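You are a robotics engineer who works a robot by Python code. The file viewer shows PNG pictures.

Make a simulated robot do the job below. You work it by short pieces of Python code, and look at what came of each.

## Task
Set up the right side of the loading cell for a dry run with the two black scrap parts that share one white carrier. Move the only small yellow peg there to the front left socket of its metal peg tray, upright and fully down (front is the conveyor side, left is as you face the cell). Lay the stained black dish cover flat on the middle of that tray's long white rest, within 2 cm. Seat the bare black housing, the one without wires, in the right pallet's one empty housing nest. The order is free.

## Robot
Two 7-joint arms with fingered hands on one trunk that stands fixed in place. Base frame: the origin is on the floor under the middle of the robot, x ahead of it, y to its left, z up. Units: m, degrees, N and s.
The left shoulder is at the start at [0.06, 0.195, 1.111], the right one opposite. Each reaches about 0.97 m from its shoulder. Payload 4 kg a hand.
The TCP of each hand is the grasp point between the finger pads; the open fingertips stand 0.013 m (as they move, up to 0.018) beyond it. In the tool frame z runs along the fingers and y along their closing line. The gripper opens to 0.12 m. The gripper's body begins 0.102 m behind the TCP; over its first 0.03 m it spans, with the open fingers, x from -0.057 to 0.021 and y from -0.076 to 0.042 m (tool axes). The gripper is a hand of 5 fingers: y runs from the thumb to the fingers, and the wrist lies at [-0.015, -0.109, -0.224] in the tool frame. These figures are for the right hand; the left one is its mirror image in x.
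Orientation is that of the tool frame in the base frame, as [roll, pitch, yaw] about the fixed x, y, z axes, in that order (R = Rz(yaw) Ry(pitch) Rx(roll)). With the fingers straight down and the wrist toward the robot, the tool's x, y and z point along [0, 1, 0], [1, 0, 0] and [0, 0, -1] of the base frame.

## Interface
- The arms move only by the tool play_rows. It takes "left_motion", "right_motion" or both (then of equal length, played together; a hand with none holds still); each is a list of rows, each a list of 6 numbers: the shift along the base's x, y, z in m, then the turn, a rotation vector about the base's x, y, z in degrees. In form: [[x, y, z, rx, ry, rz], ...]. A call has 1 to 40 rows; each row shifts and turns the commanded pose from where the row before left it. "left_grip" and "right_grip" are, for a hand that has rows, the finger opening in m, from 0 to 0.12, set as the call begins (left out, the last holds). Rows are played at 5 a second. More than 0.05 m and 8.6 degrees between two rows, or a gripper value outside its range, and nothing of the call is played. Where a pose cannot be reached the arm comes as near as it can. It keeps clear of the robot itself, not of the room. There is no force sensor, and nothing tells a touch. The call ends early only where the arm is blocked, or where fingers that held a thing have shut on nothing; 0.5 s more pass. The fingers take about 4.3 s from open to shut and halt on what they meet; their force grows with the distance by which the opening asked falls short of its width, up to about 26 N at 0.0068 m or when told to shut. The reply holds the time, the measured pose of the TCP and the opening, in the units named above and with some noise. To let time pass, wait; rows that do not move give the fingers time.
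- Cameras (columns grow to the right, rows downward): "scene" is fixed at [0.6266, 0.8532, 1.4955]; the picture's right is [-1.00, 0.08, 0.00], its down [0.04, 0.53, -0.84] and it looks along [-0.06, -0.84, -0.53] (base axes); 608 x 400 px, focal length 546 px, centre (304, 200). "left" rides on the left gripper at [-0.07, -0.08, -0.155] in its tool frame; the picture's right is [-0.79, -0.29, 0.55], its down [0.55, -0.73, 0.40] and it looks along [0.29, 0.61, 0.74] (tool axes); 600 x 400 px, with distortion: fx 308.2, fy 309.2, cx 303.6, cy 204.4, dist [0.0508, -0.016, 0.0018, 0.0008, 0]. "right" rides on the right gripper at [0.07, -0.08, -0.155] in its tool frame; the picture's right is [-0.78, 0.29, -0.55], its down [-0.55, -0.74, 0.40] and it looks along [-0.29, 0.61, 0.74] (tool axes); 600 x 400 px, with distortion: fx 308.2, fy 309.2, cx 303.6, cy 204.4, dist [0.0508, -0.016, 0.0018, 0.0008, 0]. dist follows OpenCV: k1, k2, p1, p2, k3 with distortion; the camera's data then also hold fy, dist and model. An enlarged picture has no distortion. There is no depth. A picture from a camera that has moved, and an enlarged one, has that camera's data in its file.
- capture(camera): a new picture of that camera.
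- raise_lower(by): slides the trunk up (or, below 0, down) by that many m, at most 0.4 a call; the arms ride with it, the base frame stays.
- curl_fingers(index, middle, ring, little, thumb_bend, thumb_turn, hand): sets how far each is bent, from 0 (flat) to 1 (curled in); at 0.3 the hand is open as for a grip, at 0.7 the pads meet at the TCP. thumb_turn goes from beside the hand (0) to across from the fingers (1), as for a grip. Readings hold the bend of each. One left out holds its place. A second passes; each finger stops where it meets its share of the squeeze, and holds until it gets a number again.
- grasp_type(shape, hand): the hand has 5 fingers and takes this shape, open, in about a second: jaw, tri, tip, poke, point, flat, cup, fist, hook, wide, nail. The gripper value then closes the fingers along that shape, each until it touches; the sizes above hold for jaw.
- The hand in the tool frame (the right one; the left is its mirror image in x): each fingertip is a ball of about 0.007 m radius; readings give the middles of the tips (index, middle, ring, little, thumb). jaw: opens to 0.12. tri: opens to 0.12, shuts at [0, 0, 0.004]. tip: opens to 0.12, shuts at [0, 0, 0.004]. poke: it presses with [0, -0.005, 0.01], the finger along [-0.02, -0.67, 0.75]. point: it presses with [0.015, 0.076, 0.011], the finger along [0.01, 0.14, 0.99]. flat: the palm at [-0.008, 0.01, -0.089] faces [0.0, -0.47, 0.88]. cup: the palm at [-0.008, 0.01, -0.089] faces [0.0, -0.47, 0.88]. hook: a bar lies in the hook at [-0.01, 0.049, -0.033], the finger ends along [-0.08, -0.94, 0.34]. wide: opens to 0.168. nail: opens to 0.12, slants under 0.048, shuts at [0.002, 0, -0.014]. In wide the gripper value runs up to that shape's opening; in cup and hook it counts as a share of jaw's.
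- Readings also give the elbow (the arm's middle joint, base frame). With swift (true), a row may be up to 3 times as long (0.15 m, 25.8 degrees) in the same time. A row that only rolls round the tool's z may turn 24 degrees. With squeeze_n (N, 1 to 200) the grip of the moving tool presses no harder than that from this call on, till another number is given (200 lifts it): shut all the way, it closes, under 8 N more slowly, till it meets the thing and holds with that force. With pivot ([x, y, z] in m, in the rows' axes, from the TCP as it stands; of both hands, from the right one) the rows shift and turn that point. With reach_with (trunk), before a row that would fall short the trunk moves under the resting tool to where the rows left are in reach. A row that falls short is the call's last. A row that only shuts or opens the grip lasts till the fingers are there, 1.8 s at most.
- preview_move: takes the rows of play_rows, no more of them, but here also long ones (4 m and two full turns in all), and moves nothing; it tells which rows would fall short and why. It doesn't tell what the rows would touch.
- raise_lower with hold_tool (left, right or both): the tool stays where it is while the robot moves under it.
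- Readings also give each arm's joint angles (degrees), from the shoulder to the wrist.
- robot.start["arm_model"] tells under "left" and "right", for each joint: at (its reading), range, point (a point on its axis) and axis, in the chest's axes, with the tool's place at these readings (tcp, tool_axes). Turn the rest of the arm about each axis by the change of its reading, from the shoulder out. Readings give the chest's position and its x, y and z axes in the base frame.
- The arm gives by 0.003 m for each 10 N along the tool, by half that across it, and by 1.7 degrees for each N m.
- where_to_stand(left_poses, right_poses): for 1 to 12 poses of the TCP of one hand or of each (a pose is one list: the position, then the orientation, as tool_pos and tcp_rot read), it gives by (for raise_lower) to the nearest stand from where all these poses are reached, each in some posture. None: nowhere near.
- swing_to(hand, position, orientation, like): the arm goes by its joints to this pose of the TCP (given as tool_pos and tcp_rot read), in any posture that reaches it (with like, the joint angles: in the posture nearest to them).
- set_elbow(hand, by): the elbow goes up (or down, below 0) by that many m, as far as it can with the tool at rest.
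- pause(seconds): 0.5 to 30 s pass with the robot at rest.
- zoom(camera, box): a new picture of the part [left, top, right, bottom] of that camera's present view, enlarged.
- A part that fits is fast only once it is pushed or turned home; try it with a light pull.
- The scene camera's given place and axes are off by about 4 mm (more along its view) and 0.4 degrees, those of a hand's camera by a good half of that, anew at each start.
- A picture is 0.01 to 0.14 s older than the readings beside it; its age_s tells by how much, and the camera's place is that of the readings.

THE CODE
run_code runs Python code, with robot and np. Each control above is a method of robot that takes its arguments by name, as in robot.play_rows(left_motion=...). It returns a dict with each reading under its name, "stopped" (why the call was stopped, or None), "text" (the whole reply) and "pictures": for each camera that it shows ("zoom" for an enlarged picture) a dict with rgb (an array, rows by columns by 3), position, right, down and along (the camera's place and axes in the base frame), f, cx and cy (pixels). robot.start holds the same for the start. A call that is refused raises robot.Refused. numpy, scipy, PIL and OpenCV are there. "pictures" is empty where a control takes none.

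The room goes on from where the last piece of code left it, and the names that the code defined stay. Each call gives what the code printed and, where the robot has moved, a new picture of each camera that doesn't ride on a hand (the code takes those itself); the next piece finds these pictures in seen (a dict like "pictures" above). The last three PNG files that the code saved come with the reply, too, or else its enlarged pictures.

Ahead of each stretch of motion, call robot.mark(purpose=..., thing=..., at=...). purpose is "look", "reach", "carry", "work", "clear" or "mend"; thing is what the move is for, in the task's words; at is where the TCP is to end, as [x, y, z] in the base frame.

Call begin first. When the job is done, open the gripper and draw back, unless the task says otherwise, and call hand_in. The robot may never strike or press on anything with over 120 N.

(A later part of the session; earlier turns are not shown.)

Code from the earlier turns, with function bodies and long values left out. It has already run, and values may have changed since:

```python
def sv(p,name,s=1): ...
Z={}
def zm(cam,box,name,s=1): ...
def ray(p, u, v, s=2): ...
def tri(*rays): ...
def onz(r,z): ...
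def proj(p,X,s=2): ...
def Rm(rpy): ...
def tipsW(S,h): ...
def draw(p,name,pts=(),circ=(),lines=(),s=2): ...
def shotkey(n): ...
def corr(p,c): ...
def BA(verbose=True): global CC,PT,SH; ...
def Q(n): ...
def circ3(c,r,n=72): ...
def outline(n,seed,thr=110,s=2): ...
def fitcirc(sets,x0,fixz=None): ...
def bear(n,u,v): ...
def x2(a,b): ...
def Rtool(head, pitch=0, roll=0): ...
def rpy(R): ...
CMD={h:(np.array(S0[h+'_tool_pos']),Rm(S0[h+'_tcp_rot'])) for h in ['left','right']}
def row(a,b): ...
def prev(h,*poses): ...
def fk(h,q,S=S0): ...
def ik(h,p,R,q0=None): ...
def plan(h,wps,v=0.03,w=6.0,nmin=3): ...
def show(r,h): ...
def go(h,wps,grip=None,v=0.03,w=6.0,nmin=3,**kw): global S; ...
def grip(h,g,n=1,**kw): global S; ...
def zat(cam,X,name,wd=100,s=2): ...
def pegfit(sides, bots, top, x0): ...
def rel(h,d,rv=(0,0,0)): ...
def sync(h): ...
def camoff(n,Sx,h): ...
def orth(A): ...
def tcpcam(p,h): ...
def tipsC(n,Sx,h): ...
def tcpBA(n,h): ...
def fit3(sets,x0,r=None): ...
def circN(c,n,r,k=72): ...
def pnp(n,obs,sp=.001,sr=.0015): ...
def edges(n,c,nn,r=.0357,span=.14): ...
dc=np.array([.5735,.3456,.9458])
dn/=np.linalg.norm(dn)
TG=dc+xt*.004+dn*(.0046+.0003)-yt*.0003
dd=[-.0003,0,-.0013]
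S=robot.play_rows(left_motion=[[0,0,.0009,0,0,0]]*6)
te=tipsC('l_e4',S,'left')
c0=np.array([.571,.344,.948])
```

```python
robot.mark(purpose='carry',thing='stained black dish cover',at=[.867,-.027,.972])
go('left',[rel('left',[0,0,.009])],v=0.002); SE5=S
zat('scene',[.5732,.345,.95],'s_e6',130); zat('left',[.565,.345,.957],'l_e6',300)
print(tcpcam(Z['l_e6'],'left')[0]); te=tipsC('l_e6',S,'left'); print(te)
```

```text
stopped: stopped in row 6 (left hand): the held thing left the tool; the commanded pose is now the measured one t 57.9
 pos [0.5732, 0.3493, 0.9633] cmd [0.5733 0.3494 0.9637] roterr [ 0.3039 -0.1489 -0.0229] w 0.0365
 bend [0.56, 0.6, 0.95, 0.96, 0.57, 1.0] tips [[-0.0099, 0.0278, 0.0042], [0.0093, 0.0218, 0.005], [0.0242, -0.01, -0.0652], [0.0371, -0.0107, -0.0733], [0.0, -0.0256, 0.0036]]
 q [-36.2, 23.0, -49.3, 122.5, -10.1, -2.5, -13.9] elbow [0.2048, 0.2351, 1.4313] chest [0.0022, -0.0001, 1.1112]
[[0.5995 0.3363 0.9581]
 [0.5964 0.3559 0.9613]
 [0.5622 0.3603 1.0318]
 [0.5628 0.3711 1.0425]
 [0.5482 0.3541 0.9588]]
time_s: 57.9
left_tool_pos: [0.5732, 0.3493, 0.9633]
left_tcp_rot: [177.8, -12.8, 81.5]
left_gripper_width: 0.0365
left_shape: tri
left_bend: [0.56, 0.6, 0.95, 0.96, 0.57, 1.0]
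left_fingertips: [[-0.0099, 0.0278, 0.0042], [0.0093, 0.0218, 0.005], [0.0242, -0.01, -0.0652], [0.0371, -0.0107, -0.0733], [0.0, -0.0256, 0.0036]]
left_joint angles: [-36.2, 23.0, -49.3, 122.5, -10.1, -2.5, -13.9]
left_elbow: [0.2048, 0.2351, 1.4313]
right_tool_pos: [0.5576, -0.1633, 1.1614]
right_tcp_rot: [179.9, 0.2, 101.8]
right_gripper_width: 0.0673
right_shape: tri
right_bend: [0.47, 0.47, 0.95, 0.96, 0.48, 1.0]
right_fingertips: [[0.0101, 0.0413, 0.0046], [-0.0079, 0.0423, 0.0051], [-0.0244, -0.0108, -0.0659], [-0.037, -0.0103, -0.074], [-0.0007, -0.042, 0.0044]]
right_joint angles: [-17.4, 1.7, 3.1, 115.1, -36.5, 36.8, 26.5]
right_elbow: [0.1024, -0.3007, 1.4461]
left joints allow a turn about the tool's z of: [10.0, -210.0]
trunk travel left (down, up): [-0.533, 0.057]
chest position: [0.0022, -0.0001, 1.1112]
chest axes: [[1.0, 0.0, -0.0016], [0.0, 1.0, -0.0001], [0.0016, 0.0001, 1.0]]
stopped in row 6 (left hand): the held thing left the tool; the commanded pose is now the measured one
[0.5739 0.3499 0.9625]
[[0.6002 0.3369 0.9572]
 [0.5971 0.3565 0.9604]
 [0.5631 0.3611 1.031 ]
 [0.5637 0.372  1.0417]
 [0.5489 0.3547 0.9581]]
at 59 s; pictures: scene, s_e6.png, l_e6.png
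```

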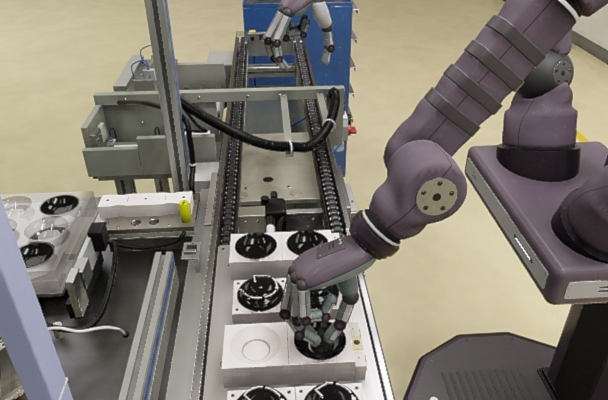

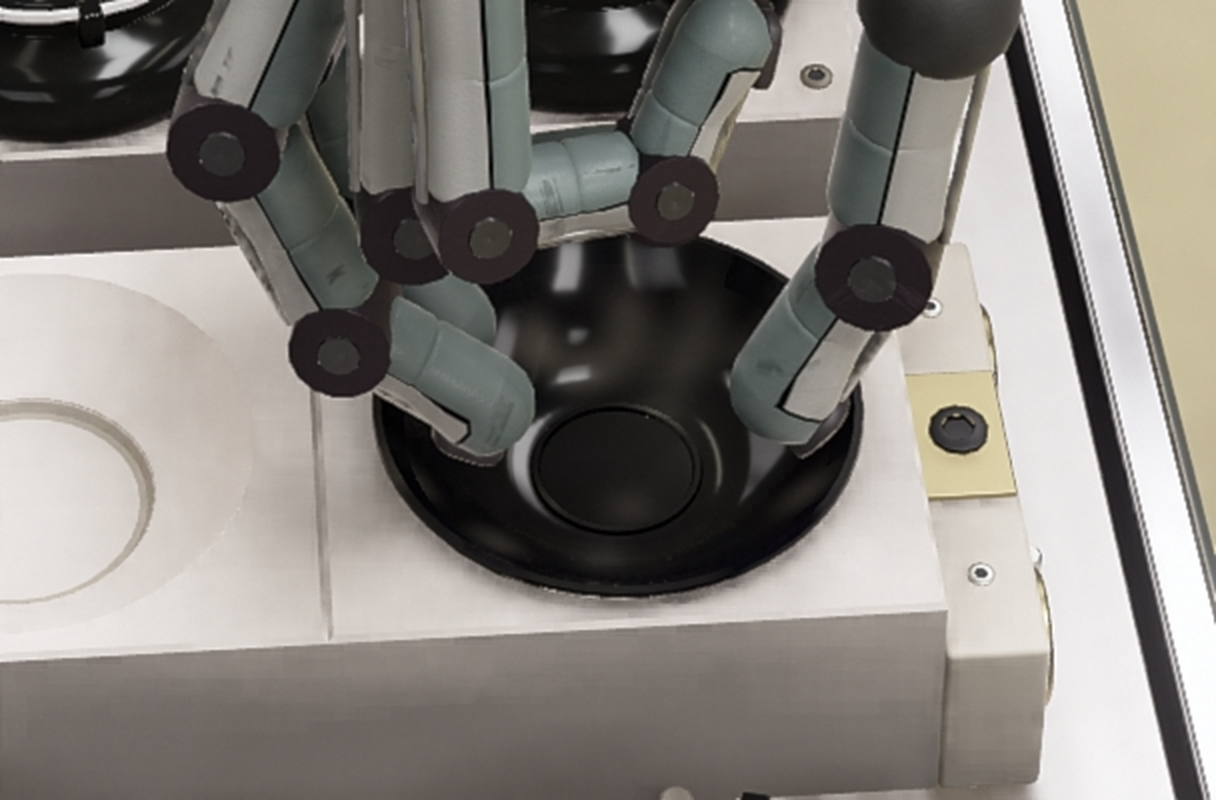

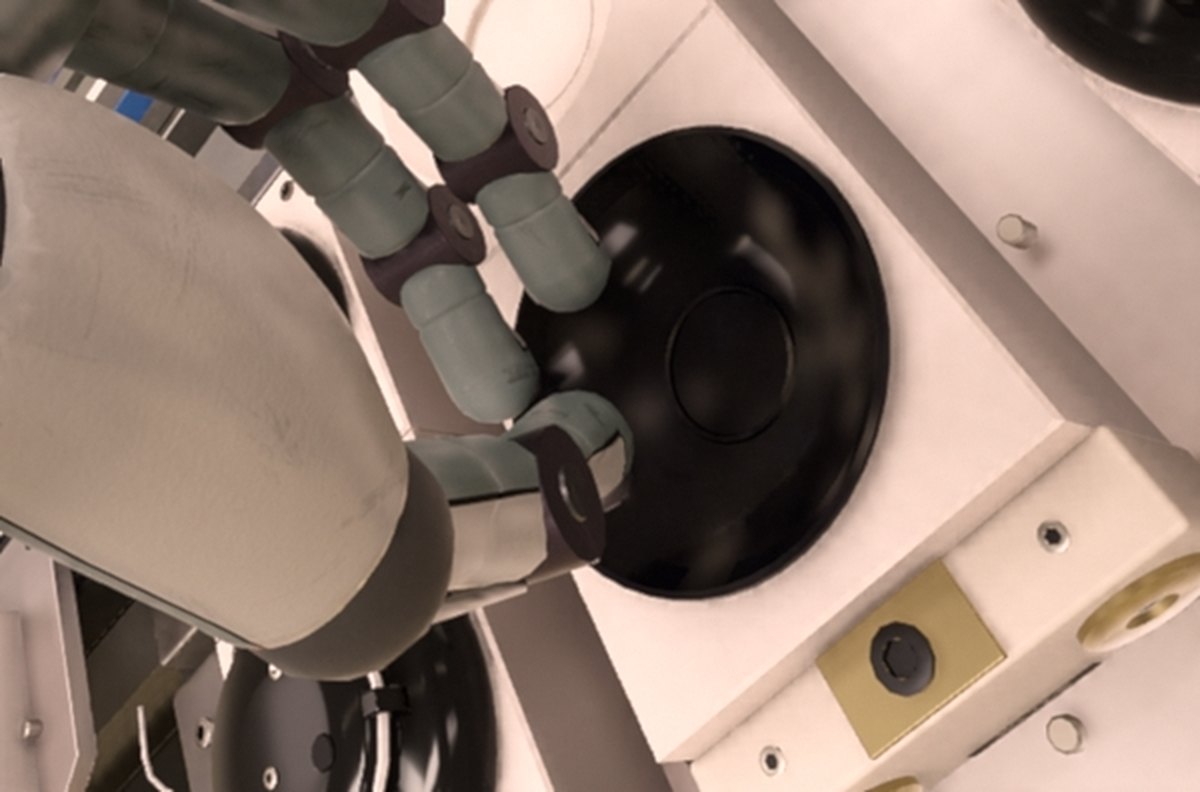

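```python
p_,R_=tcpcam(Z['l_e6'],'left'); CMD['left']=(np.array([.5735,.3494,.963]),R_)
R0=Rtool(0,0,0)
wps=[([.590,.339,.964],Rtool(-1.5,0,2)),([.5959,.3368,.9595],R0)]
r=prev('left',*wps,([.5824,.3368,.945],R0),([.56,.3368,.98],Rtool(0,10)),([.527,.3368,.955],Rtool(0,21)),([.527,.3368,1.01],Rtool(0,25)),([.7,.15,1.03],Rtool(-3,28)),([.833,-.024,.975],Rtool(-5,28))); print(r['text'])
robot.mark(purpose='mend',thing='stained black dish cover',at=[.5959,.3368,.9595])
go('left',wps,grip=0.016,v=0.008,w=4); SF1=S
zat('scene',[.58,.3368,.945],'s_f1',130); zat('left',[.575,.3368,.945],'l_f1',300)
print(tcpcam(Z['l_f1'],'left')[0]); te=tipsC('l_f1',S,'left'); print(te)
```

```text
every row is in reach
left fingertips at the last pose, as now bent (base frame): [[0.846, -0.034, 0.977], [0.839, -0.015, 0.973], [0.795, 0.004, 1.029], [0.792, 0.017, 1.035], [0.825, -0.023, 0.967]]
stopped: None t 60.7
 pos [0.595, 0.336, 0.9611] cmd [0.5959 0.3368 0.9595] roterr [0.0995 0.2003 0.3002] w 0.0146
 bend [0.64, 0.65, 0.95, 0.96, 0.65, 1.0] tips [[-0.0093, 0.016, 0.0044], [0.0089, 0.0149, 0.0051], [0.0242, -0.01, -0.0652], [0.0371, -0.0107, -0.0733], [0.0001, -0.0161, 0.0041]]
 q [-19.0, 22.1, -31.6, 113.7, -5.6, 7.4, -7.8] elbow [0.2187, 0.2692, 1.4202] chest [0.0024, 0.0001, 1.1113]
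[[0.611  0.3268 0.9566]
 [0.6098 0.345  0.956 ]
 [0.5851 0.36   1.0264]
 [0.5844 0.3729 1.0345]
 [0.5789 0.336  0.9571]]
[0.5956 0.3368 0.9604]
[[0.6117 0.3276 0.9559]
 [0.6105 0.3458 0.9553]
 [0.5858 0.3609 1.0257]
 [0.585  0.3738 1.0338]
 [0.5795 0.3369 0.9564]]
at 61 s; pictures: scene, s_f1.png, l_f1.png
```

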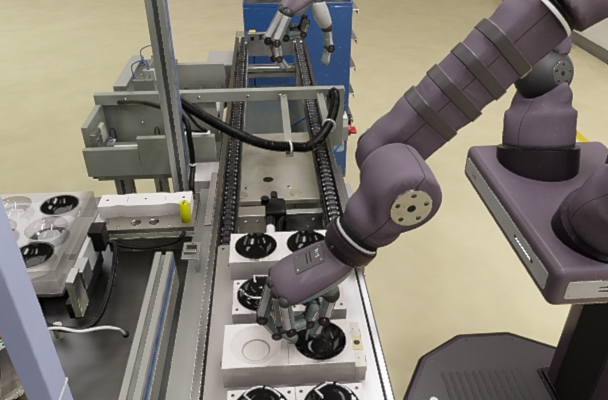

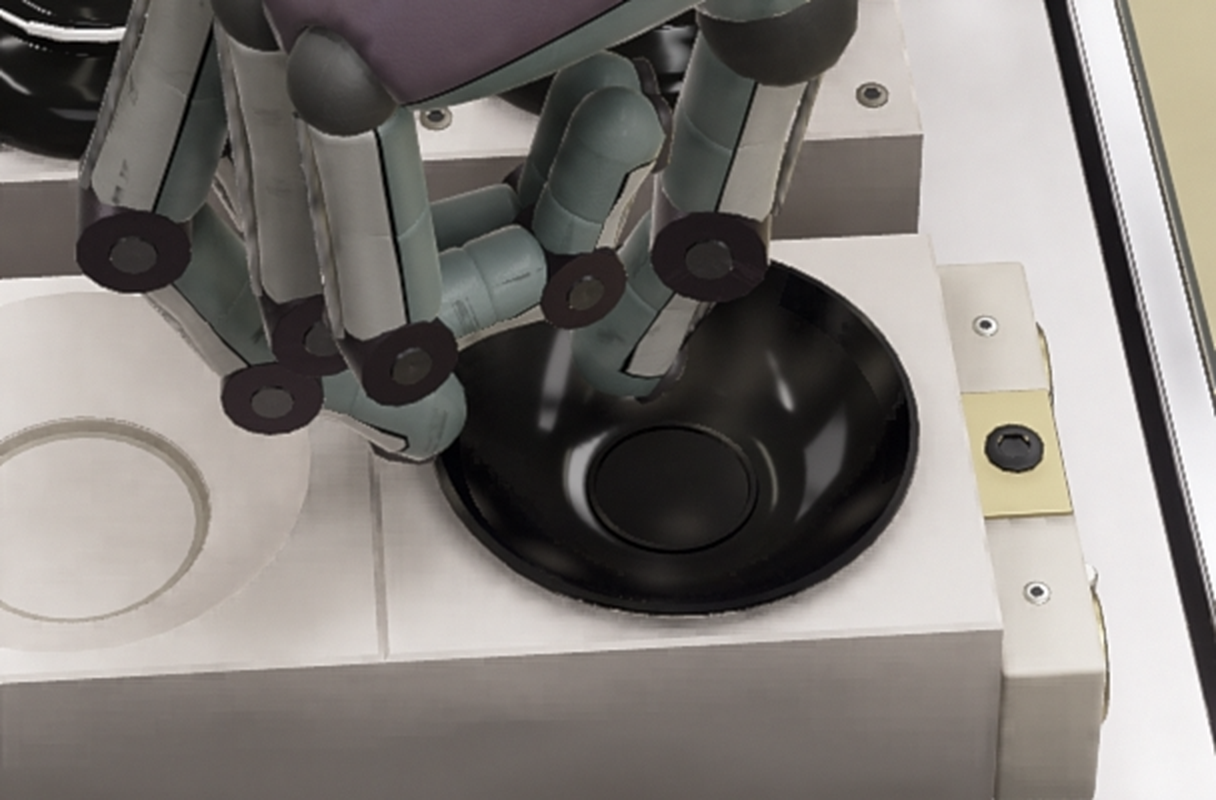

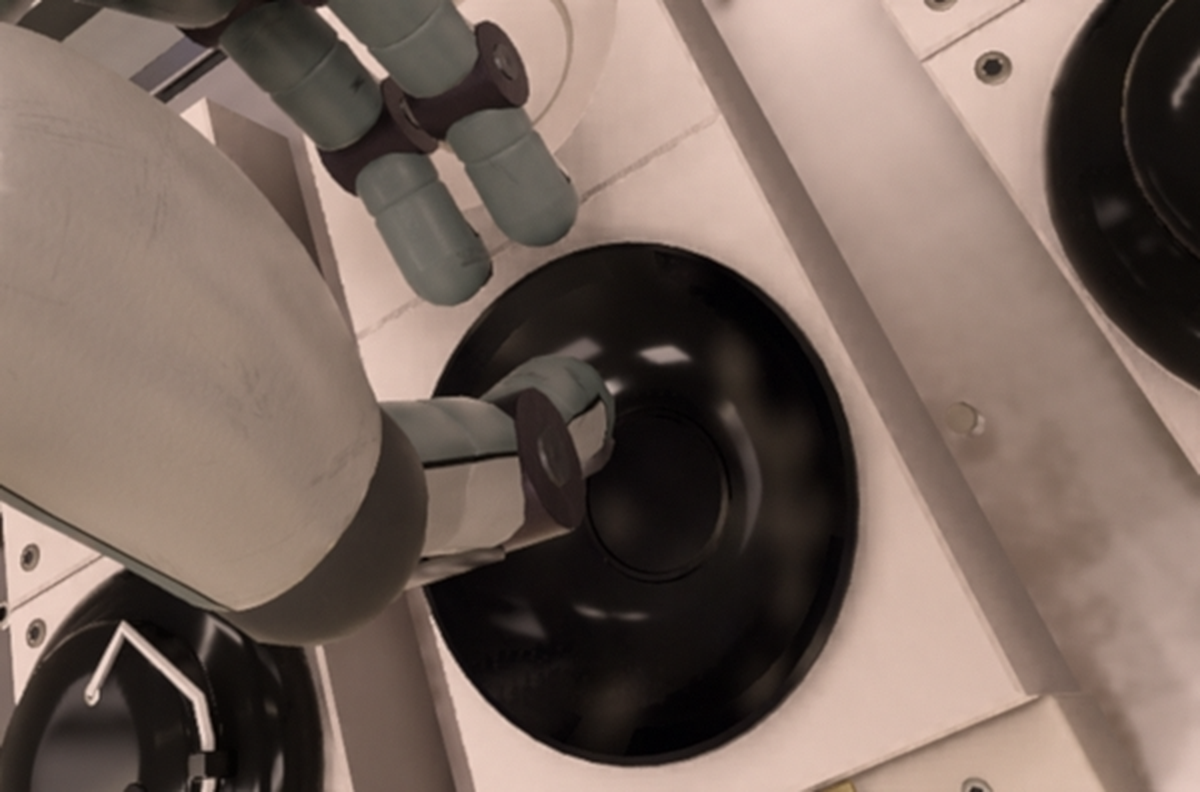

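```python
pnp('l_f1',[('n_BL',993,67),('dishbot',657,494)],sp=.0012,sr=.0015)
X,e=tri(ray(Q('s_f1'),422,414),ray(Q('l_f1'),452,265)); print('mid',X,e)
c0=np.array([.5724,.3368,.9423]); print(fit3([(n,edges(n,c0,np.array([0,0,1.]))) for n in ['s_f1','l_f1']],[*c0,0,0,.0357])[:3])
tipc=np.array([(X[0]+.6111)/2,.3368,(X[2]+.9556)/2]); print(tipc)
assert abs(tipc[0]-.6108)<.002 and abs(tipc[2]-.9557)<.002
d1=np.array([.5724+.0368,.3368,.9388+.009])-tipc; d2=np.array([.5724+.0245,.3368,.9388+.0015])-tipc; print(d1,d2)
robot.mark(purpose='work',thing='stained black dish cover',at=[float(v) for v in CMD['left'][0]+d2])
go('left',[rel('left',d1),rel('left',(d1+d2)/2),rel('left',d2)],v=0.003); SF2=S
zat('scene',[.57,.3368,.945],'s_f2',130); zat('left',[.565,.3368,.945],'l_f2',300)
print(tcpcam(Z['l_f2'],'left')[0]); te=tipsC('l_f2',S,'left'); print(te)
```

```text
pnp [0.0007 0.0001 0.0009 0.0004 0.0003 0.0009] [ 0.6  0.8 -0.5 -0.9]
mid [0.6091 0.345  0.9546] [0.0006, 0.0006]
(array([0.5721, 0.3376, 0.9423]), array([-0.005 ,  0.0201,  0.9998]), np.float64(0.035660941262306345))
[0.6101 0.3368 0.9551]
[-0.0009  0.     -0.0073] [-0.0132  0.     -0.0148]
stopped: None t 63.2
 pos [0.5822, 0.3375, 0.9464] cmd [0.5827 0.3368 0.9447] roterr [ 0.3002 -0.0995  0.1997] w 0.0149
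 bend [0.65, 0.66, 0.95, 0.96, 0.65, 1.0] tips [[-0.0093, 0.0146, 0.0052], [0.0078, 0.0139, 0.0042], [0.0242, -0.01, -0.0652], [0.0371, -0.0107, -0.0733], [0.0001, -0.0161, 0.0041]]
 q [-18.5, 21.8, -31.6, 116.7, -5.2, 4.3, -8.7] elbow [0.2207, 0.2702, 1.4157] chest [0.0019, -0.0001, 1.1113]
[[0.5968 0.3283 0.9412]
 [0.5961 0.3454 0.9423]
 [0.572  0.3613 1.0117]
 [0.5712 0.3742 1.0199]
 [0.5661 0.3376 0.9423]]
[0.5827 0.3361 0.9472]
[[0.5974 0.3268 0.9421]
 [0.5966 0.3439 0.9431]
 [0.5726 0.3602 1.0124]
 [0.5718 0.3731 1.0205]
 [0.5667 0.3361 0.9431]]
at 64 s; pictures: scene, s_f2.png, l_f2.png
```

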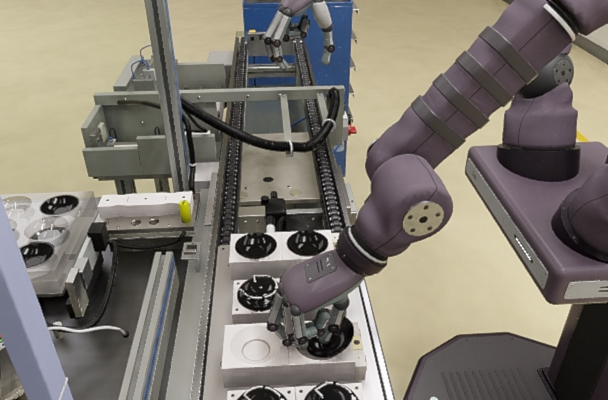

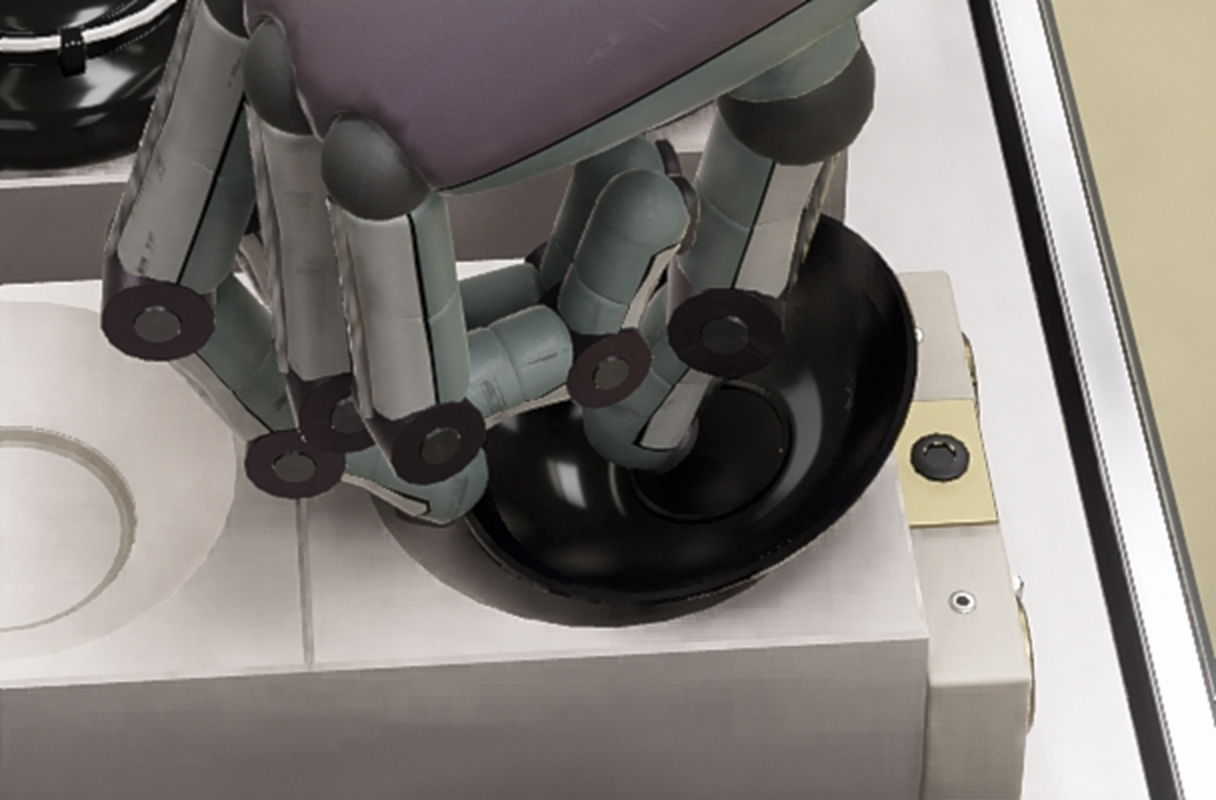

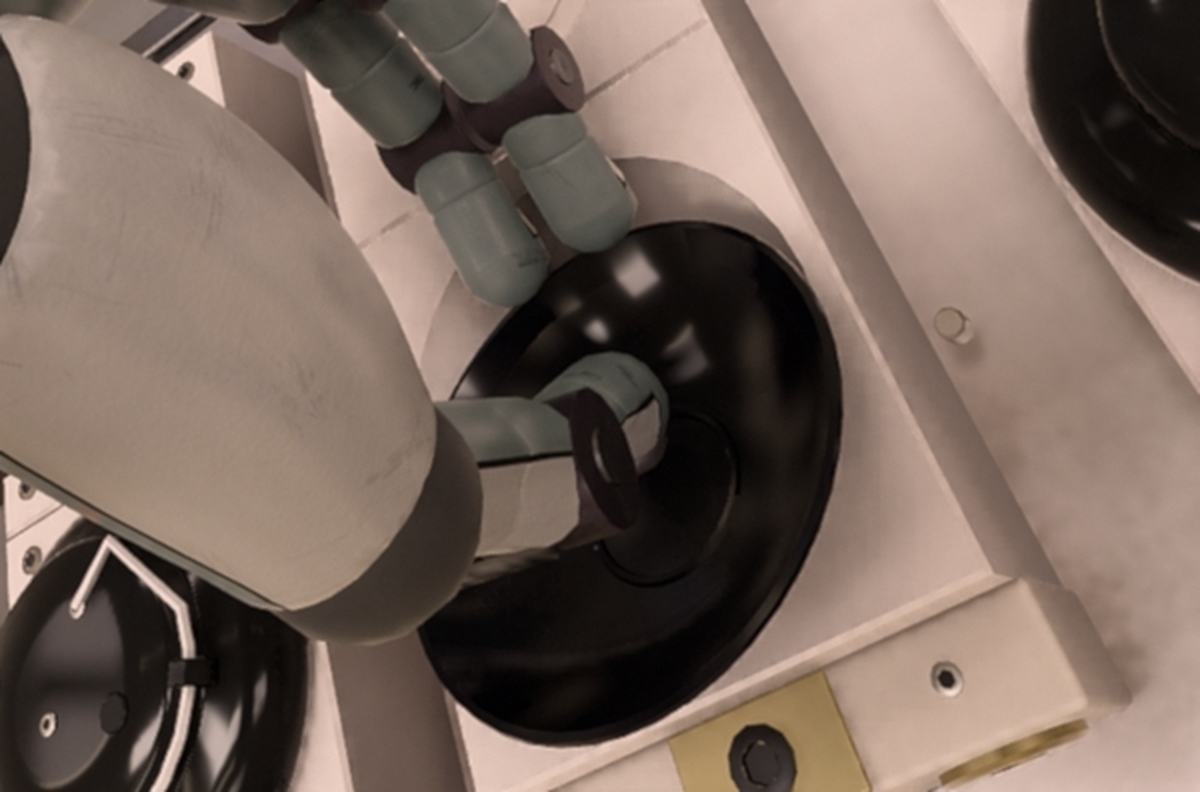

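```python
pnp('l_f2',[('sc1',946,679),('q1',185,71),('q3',31,560),('brass',762,760)],sp=.0015,sr=.002)
c0=np.array([.562,.3368,.948]); n0=np.array([.38,0,.925])
sets=[('s_f2',[(917,360),(890,270),(830,215),(900,430),(850,500),(780,562),(620,601),(520,574),(470,520)]),('l_f2',[(700,221),(780,255),(830,340),(841,420),(815,520),(760,630),(680,708),(570,745),(480,717),(425,645),(470,365),(550,272)])]
print(fit3(sets,[*c0,.4,0,.0357]))
print('bot',tri(ray(Q('s_f2'),712,452),ray(Q('l_f2'),668,500)))
```

```text
pnp [0.0067 0.0219 0.0174 0.0857 0.0265 0.0293] [  0.6   3.7 -78.   20.4  94.7 -75.2 -22.1  35.9]
(array([0.5584, 0.3324, 0.9425]), array([0.3558, 0.0907, 0.9302]), np.float64(0.033837944589846056), array([ 1.36,  1.39,  1.9 ,  0.77, -0.43, -0.04,  0.01,  1.59,  2.35, -2.34, -2.13, -0.99,  0.16, -0.02,  0.37, -0.19, -1.71, -2.87, -2.55,  0.16,
       -0.04]))
bot (array([0.554 , 0.3315, 0.9298]), [0.0003, 0.0003])
at 64 s; pictures: none, as the robot has not moved
```

```python
pnp('l_f2',[('sc1',946,679),('q1',185,71),('brass',762,760)],sp=.0015,sr=.002)
print(fit3(sets,[*c0,.4,0,.0357]))
print('bot',tri(ray(Q('s_f2'),712,452),ray(Q('l_f2'),668,500)))
```

```text
pnp [ 0.0002  0.0003 -0.0013 -0.002  -0.0014 -0.0024] [ 0.5 -1.5 -0.5  0.8 -0.3  1.1]
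(array([0.5602, 0.3366, 0.9485]), array([0.3259, 0.0544, 0.9438]), np.float64(0.0356793460879772), array([ 0.2 , -0.22,  0.06,  0.13, -0.44,  0.41, -0.04,  0.12, -0.42, -0.11,  0.03,  0.08,  0.44, -0.44, -0.04,  0.06, -0.12, -0.19,  0.22, -0.1 ,
        0.2 ]))
bot (array([0.5547, 0.336 , 0.9347]), [0.0001, 0.0001])
at 64 s; pictures: none, as the robot has not moved
```

```python
RW=Rtool(0,21)
c=CMD['left']
wps=[(c[0]+[.0005,0,.008],R0),([.572,.3368,.975],Rtool(0,6)),([.545,.3366,.988],Rtool(0,16)),([.5205,.3362,.979],RW)]
rows,Ps=plan('left',wps,v=0.009,w=4); t=robot.preview_move(left_motion=rows)['text']; print(len(rows),t); print(np.array([p for p,_ in Ps]))
if t.startswith('every row'):
    robot.mark(purpose='reach',thing='stained black dish cover',at=[.5284,.3362,.958])
    go('left',wps,grip=0.02,v=0.009,w=4); SG1=S
    zat('scene',[.55,.3368,.955],'s_g1',130); zat('left',[.55,.3368,.95],'l_g1',300)
    print(tcpcam(Z['l_g1'],'left')[0]); te=tipsC('l_g1',S,'left'); print(te)
```

```text
13 every row is in reach
left fingertips at the last pose, as now bent (base frame): [[0.536, 0.327, 0.98], [0.535, 0.344, 0.981], [0.487, 0.36, 1.037], [0.484, 0.373, 1.044], [0.508, 0.336, 0.97]]
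[[0.5827 0.3368 0.9447]
 [0.5831 0.3368 0.9476]
 [0.5832 0.3368 0.9524]
 [0.5822 0.3368 0.9587]
 [0.5787 0.3368 0.9663]
 [0.5734 0.3368 0.9735]
 [0.5671 0.3368 0.9791]
 [0.5585 0.3367 0.9843]
 [0.5493 0.3366 0.9875]
 [0.5411 0.3366 0.9878]
 [0.5339 0.3364 0.9862]
 [0.5278 0.3363 0.9836]
 [0.5232 0.3363 0.9809]
 [0.5205 0.3362 0.979 ]]
stopped: None t 66.7
 pos [0.5203, 0.337, 0.9805] cmd [0.5205 0.3362 0.979 ] roterr [-0.1    -0.0003  0.3   ] w 0.021
 bend [0.63, 0.63, 0.95, 0.96, 0.63, 1.0] tips [[-0.0085, 0.0167, 0.0046], [0.0082, 0.0171, 0.0049], [0.0242, -0.01, -0.0652], [0.0371, -0.0107, -0.0733], [-0.0007, -0.0178, 0.0044]]
 q [-27.9, 4.8, -42.3, 141.2, -7.8, -25.3, -14.4] elbow [0.1223, 0.3101, 1.4406] chest [0.0018, 0.0001, 1.1113]
[[0.5376 0.3286 0.9822]
 [0.538  0.3453 0.982 ]
 [0.4875 0.3611 1.0377]
 [0.4838 0.374  1.045 ]
 [0.5053 0.3362 0.97  ]]
[0.521  0.3354 0.9803]
[[0.5383 0.327  0.982 ]
 [0.5387 0.3437 0.9819]
 [0.4882 0.3596 1.0376]
 [0.4846 0.3725 1.0449]
 [0.506  0.3347 0.9699]]
at 67 s; pictures: scene, s_g1.png, l_g1.png
```

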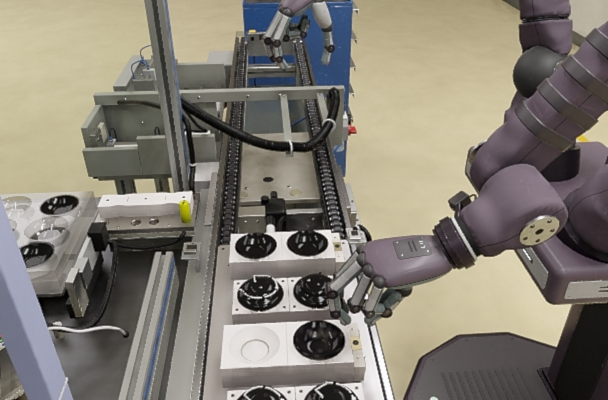

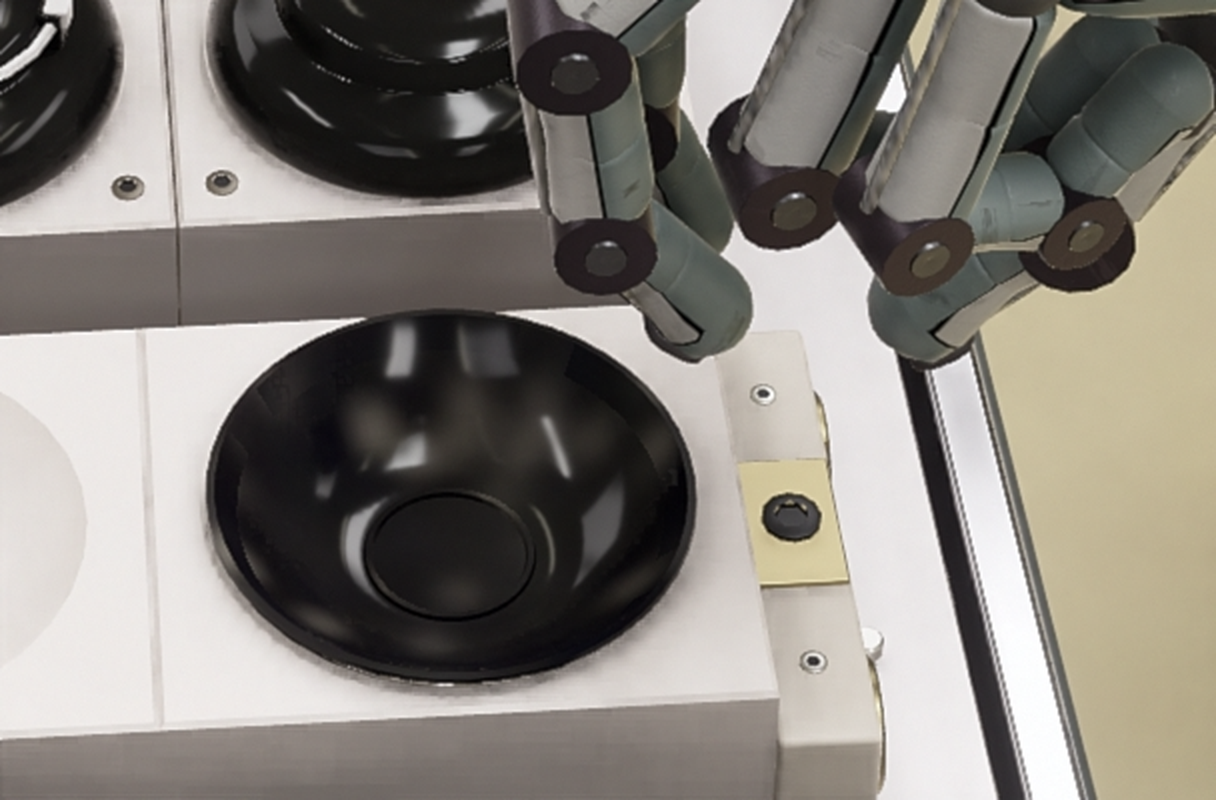

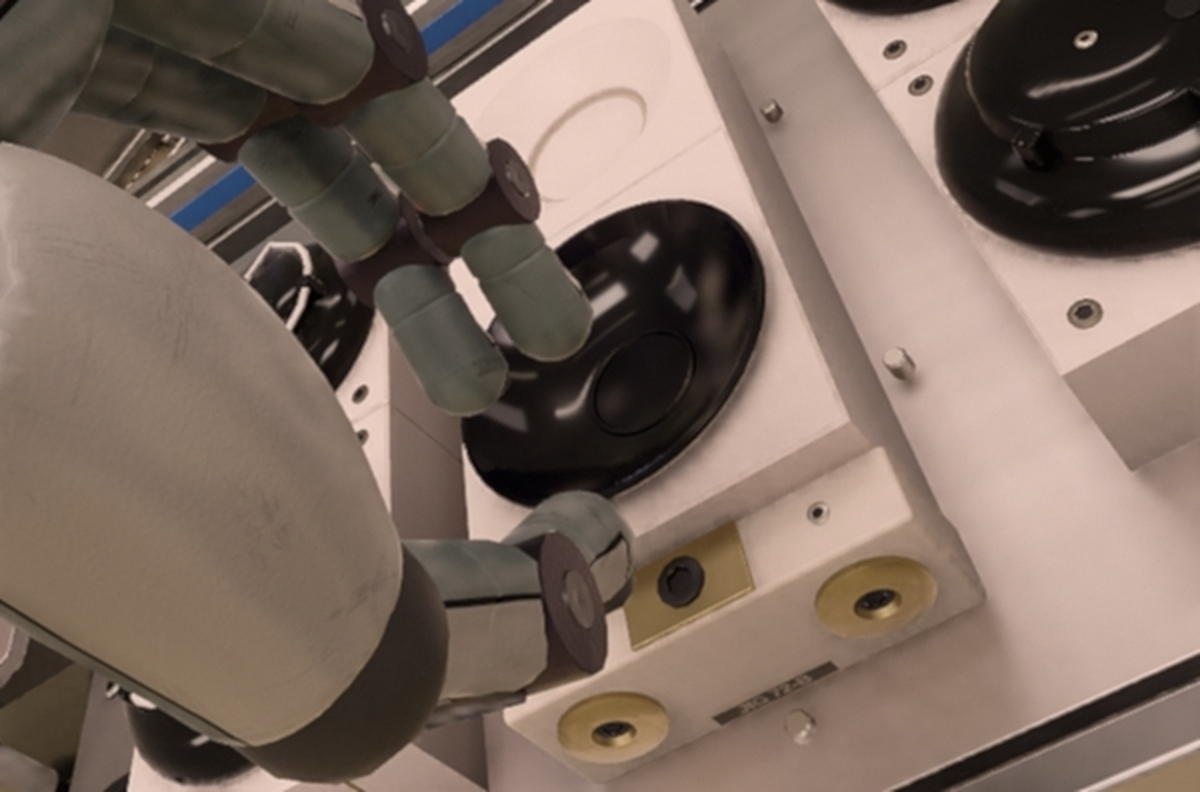

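```python
def ony(r,y): o,d=r; return o+d*(y-o[1])/d[1]
print('left PIP',ony(ray(Q('s_g1'),574,72),.354),'DIP',ony(ray(Q('s_g1'),606,258),.353))
RI=Rtool(75,-6,6); tipo=np.array([.015,.075,.004])
TH=np.array([.5724+.0376,.3368,.9388+.022])-RI@tipo; print(TH,RI)
wps=[([.60,.12,1.09],Rtool(55,-4,4)),(TH+[0,-.008,.04],RI),(TH,RI)]
rows,Ps=plan('right',wps,v=0.035); t=robot.preview_move(right_motion=rows+[[-.013,0,-.021,0,0,0]])['text']; print(len(rows),t)
if t.startswith('every row'):
    robot.mark(purpose='mend',thing='stained black dish cover',at=[float(v) for v in TH])
    r=robot.grasp_type(shape='point',hand='right'); show(r,'right'); SP=r
    zat('scene',[.57,-.16,1.18],'s_pt',130)
    print(TH+np.array([-.013,0,-.021])+np.array(r['right_fingertips'])@RI.T)
```

```text
left PIP [0.5591 0.354  1.0369] DIP [0.5538 0.353  1.0016]
[0.6056 0.261  0.971 ] [[-0.9578  0.2574 -0.1279]
 [ 0.268   0.9606 -0.0734]
 [ 0.104  -0.1045 -0.9891]]
19 every row is in reach
right fingertips at the last pose, as now bent (base frame): [[0.591, 0.301, 0.943], [0.608, 0.297, 0.941], [0.618, 0.247, 1.015], [0.631, 0.244, 1.021], [0.578, 0.219, 0.951]]
stopped: None t 68.3
 pos [0.5575, -0.163, 1.1615] cmd [ 0.56 -0.16  1.16] roterr [-0.1752 -0.1389 -0.2998] w 0.0001
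 bend [0.24, 0.97, 0.96, 0.96, 0.89, 0.6] tips [[0.015, 0.0774, 0.0046], [-0.0104, -0.0124, -0.0621], [-0.0239, -0.0142, -0.0679], [-0.0371, -0.0124, -0.0738], [0.0201, 0.0484, -0.0298]]
 q [-17.4, 1.7, 3.1, 115.0, -36.5, 36.8, 26.6] elbow [0.1059, -0.3006, 1.4463] chest [0.0018, 0.0001, 1.1113]
[[ 0.6303 -0.1326  1.157 ]
 [ 0.5473 -0.1755  1.2236]
 [ 0.5483 -0.1891  1.2295]
 [ 0.5527 -0.2016  1.2354]
 [ 0.6007 -0.1334  1.1913]]
[[0.5975 0.3391 0.939 ]
 [0.6073 0.2509 1.0117]
 [0.6205 0.246  1.0162]
 [0.6344 0.2446 1.0205]
 [0.5896 0.3151 0.9765]]
at 68 s; pictures: scene, s_pt.png
```

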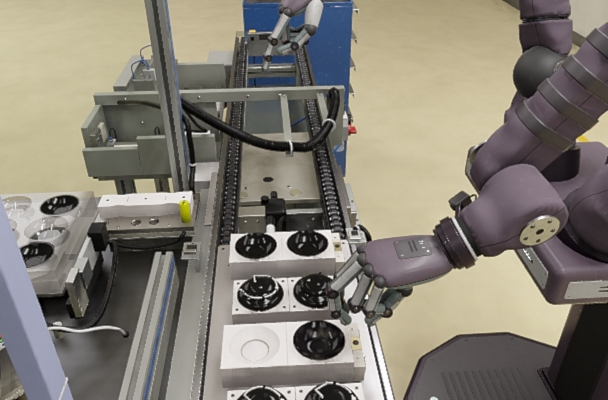

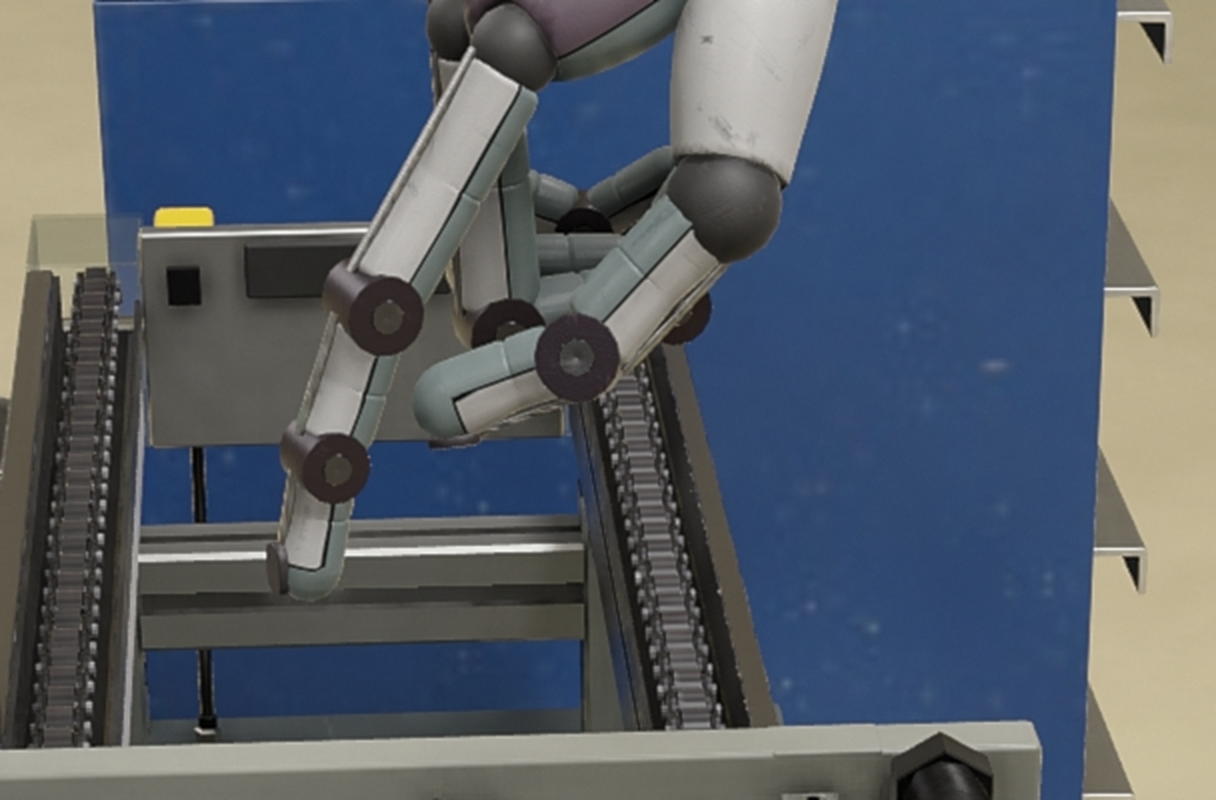

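```python
tipo=np.array([.015,.0765,.0043])
TH=np.array([.5724+.038,.3368,.9388+.021])-RI@tipo
wps=[([.60,.12,1.09],Rtool(55,-4,4)),(TH+[0,-.008,.04],RI),(TH,RI)]
robot.mark(purpose='mend',thing='stained black dish cover',at=[float(v) for v in TH])
go('right',wps,v=0.035); SI1=S
zat('scene',[.575,.3368,.955],'s_i1',130); zat('right',[.58,.3368,.95],'r_i1',200); zat('left',[.58,.3368,.95],'l_i1',260)
print(tcpcam(Z['r_i1'],'right')[0]); ti=tipsC('r_i1',S,'right'); print(ti[0])
for n in ['s_i1','r_i1','l_i1']: draw(Q(n),n+'.png',circ=[(ti[0],.007)])
```

```text
stopped: None t 72.7
 pos [0.6017, 0.2582, 0.9711] cmd [0.6056 0.2596 0.9705] roterr [ 0.2737 -0.2502 -0.1047] w 0.0001
 bend [0.25, 1.0, 1.0, 1.0, 0.99, 0.88] tips [[0.0151, 0.0749, 0.0043], [-0.0097, -0.0113, -0.0692], [-0.0237, -0.0128, -0.0749], [-0.0357, -0.0117, -0.0785], [0.02, 0.0458, -0.0314]]
 q [-24.9, 66.1, 29.5, 59.7, -25.7, 50.0, -22.4] elbow [0.3574, -0.0832, 1.2722] chest [0.0014, 0.0014, 1.11]
[[0.6061 0.3339 0.961 ]
 [0.6166 0.2495 1.0397]
 [0.6303 0.2446 1.0441]
 [0.6426 0.2427 1.0464]
 [0.5983 0.3097 0.9997]]
[0.6028 0.2601 0.9714]
[0.6071 0.3358 0.9611]
at 73 s; pictures: scene, s_i1.png, r_i1.png, l_i1.png
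```

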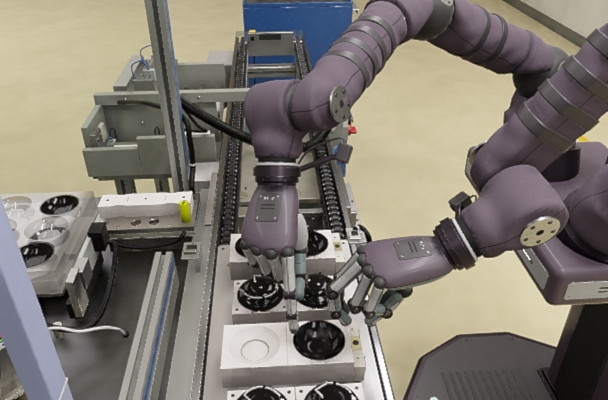

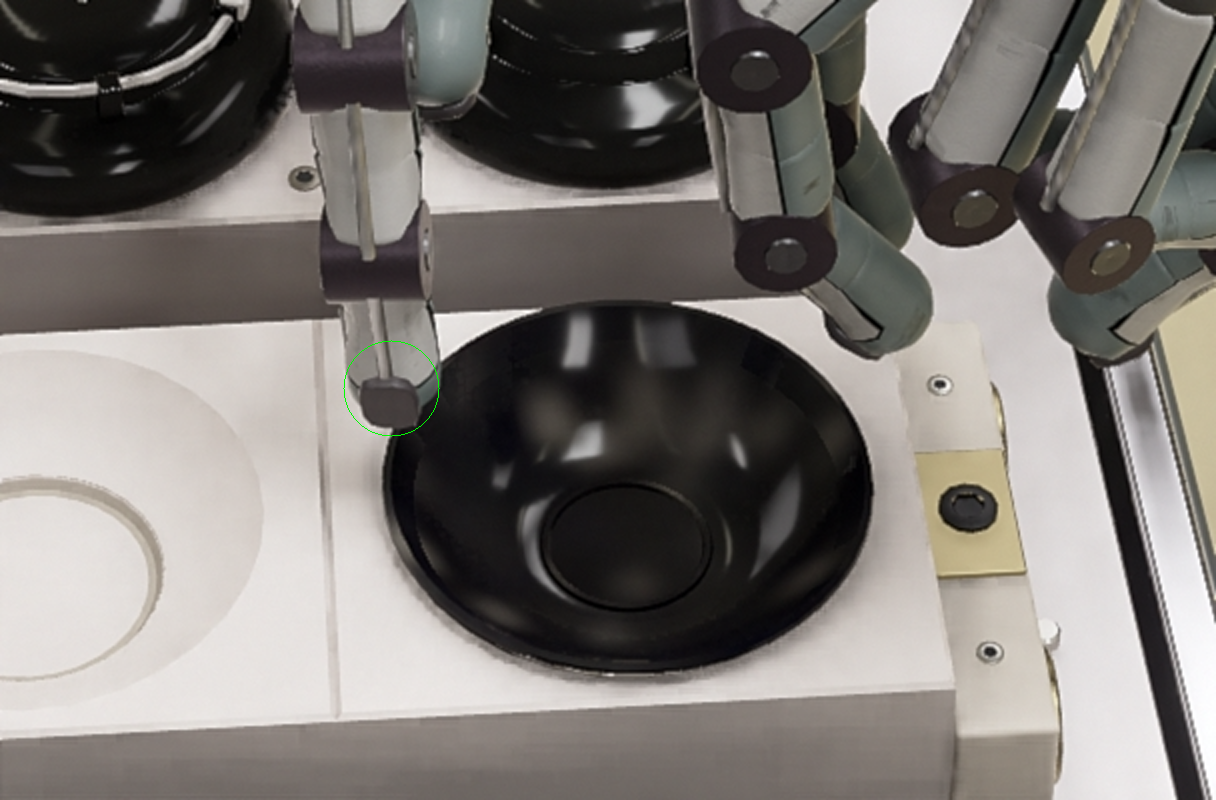

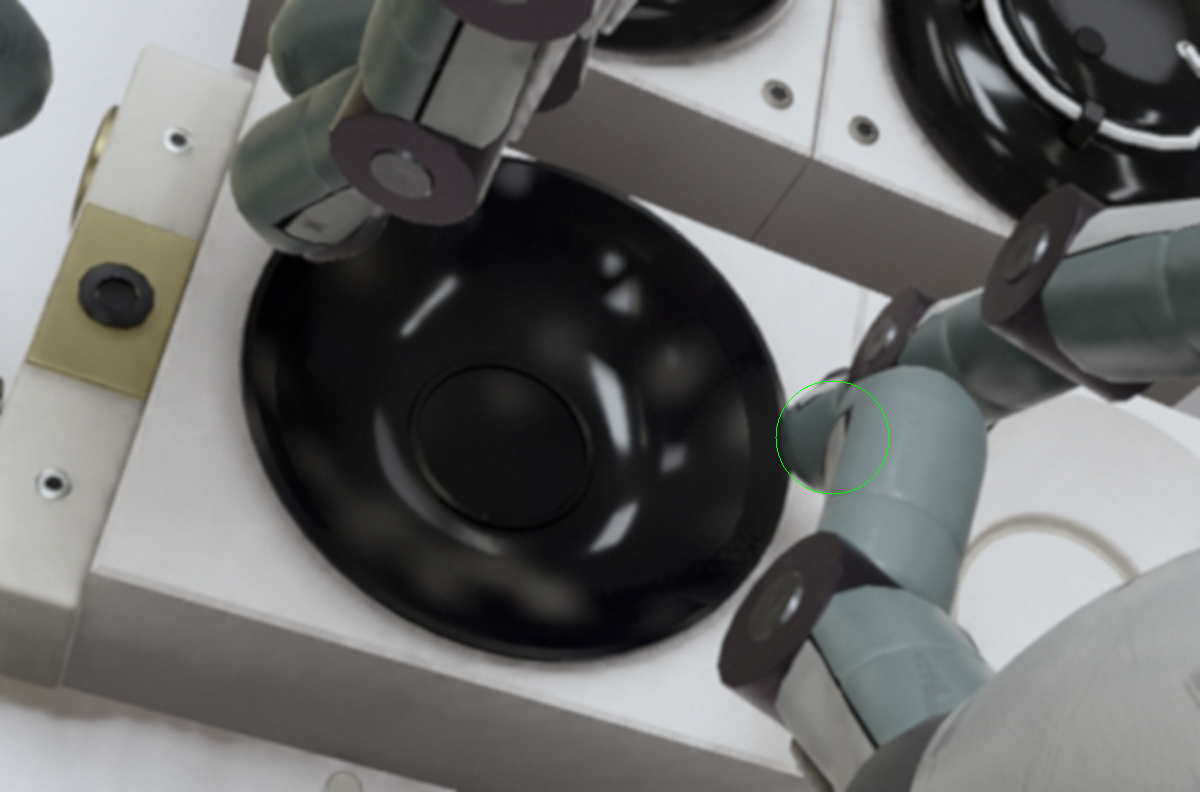

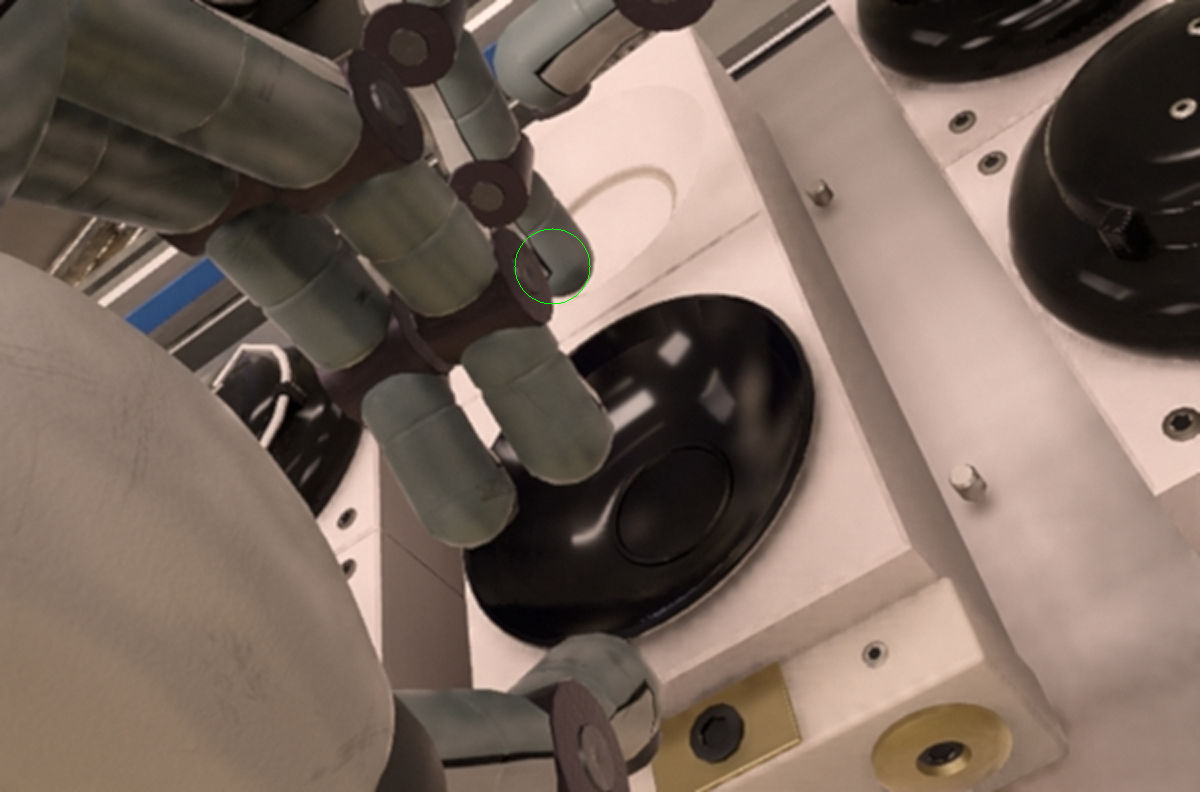

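```python
pnp('r_i1',[('sc1',53,483),('sc2',177,140),('brass',116,293),('q2',864,130),('q3',777,94),('car_FR',92,570)],sp=.0015,sr=.002)
pnp('l_i1',[('sc1',875,653),('n_FL',1181,423),('n_BL',991,162),('m1',962,121),('q2',346,518)],sp=.0015,sr=.002)
X,e=tri(ray(Q('s_i1'),393,380),ray(Q('r_i1'),833,441),ray(Q('l_i1'),558,262)); print(X,e)
assert np.linalg.norm(X-ti[0])<.003
d1=np.array([.5724+.0385,.3368,.9388+.009])-X; d2=np.array([.5724+.0255,.3368,.9388+.0015])-X; print(d1,d2)
robot.mark(purpose='work',thing='stained black dish cover',at=[float(v) for v in CMD['right'][0]+d2])
go('right',[rel('right',d1+[.0005,0,.005]),rel('right',d1),rel('right',(d1+d2)/2),rel('right',d2)],v=0.0032); SI2=S
zat('scene',[.56,.3368,.955],'s_i2',130); zat('right',[.56,.3368,.95],'r_i2',200); zat('left',[.56,.3368,.95],'l_i2',260)
print(tcpcam(Z['r_i2'],'right')[0]); ti=tipsC('r_i2',S,'right'); print(ti[0])
```

```text
pnp [-0.0001  0.0026 -0.0065  0.0028 -0.0002 -0.0023] [ 1.  -3.  -0.9  0.3 -0.2 -0.1 -0.8 -1.3  1.3 -0.  -0.4  3.8]
pnp [ 0.0017 -0.0003 -0.0014  0.0016 -0.0059 -0.001 ] [ 5.2  0.7 -2.1  0.5 -1.3 -0.  -0.4  0.1 -2.4 -1.9]
[0.6071 0.3339 0.9611] [0.0005, 0.0003, 0.0004]
[ 0.0038  0.0029 -0.0133] [-0.0092  0.0029 -0.0208]
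stopped: None t 75.7
 pos [0.5946, 0.2617, 0.9509] cmd [0.5964 0.2625 0.9497] roterr [ 0.2737 -0.2502 -0.1047] w 0.0001
 bend [0.25, 1.0, 1.0, 1.0, 0.99, 0.88] tips [[0.0138, 0.0743, 0.0039], [-0.0097, -0.0113, -0.0692], [-0.0237, -0.0128, -0.0749], [-0.0357, -0.0117, -0.0785], [0.02, 0.0458, -0.0314]]
 q [-24.9, 66.3, 28.2, 63.0, -25.6, 46.3, -21.7] elbow [0.361, -0.0842, 1.2703] chest [0.0014, 0.0014, 1.1099]
[[0.6002 0.3365 0.9411]
 [0.6095 0.253  1.0195]
 [0.6232 0.2481 1.0239]
 [0.6355 0.2462 1.0262]
 [0.5912 0.3132 0.9795]]
[0.5952 0.2622 0.9503]
[0.6008 0.3371 0.9405]
at 76 s; pictures: scene, s_i2.png, r_i2.png, l_i2.png
```

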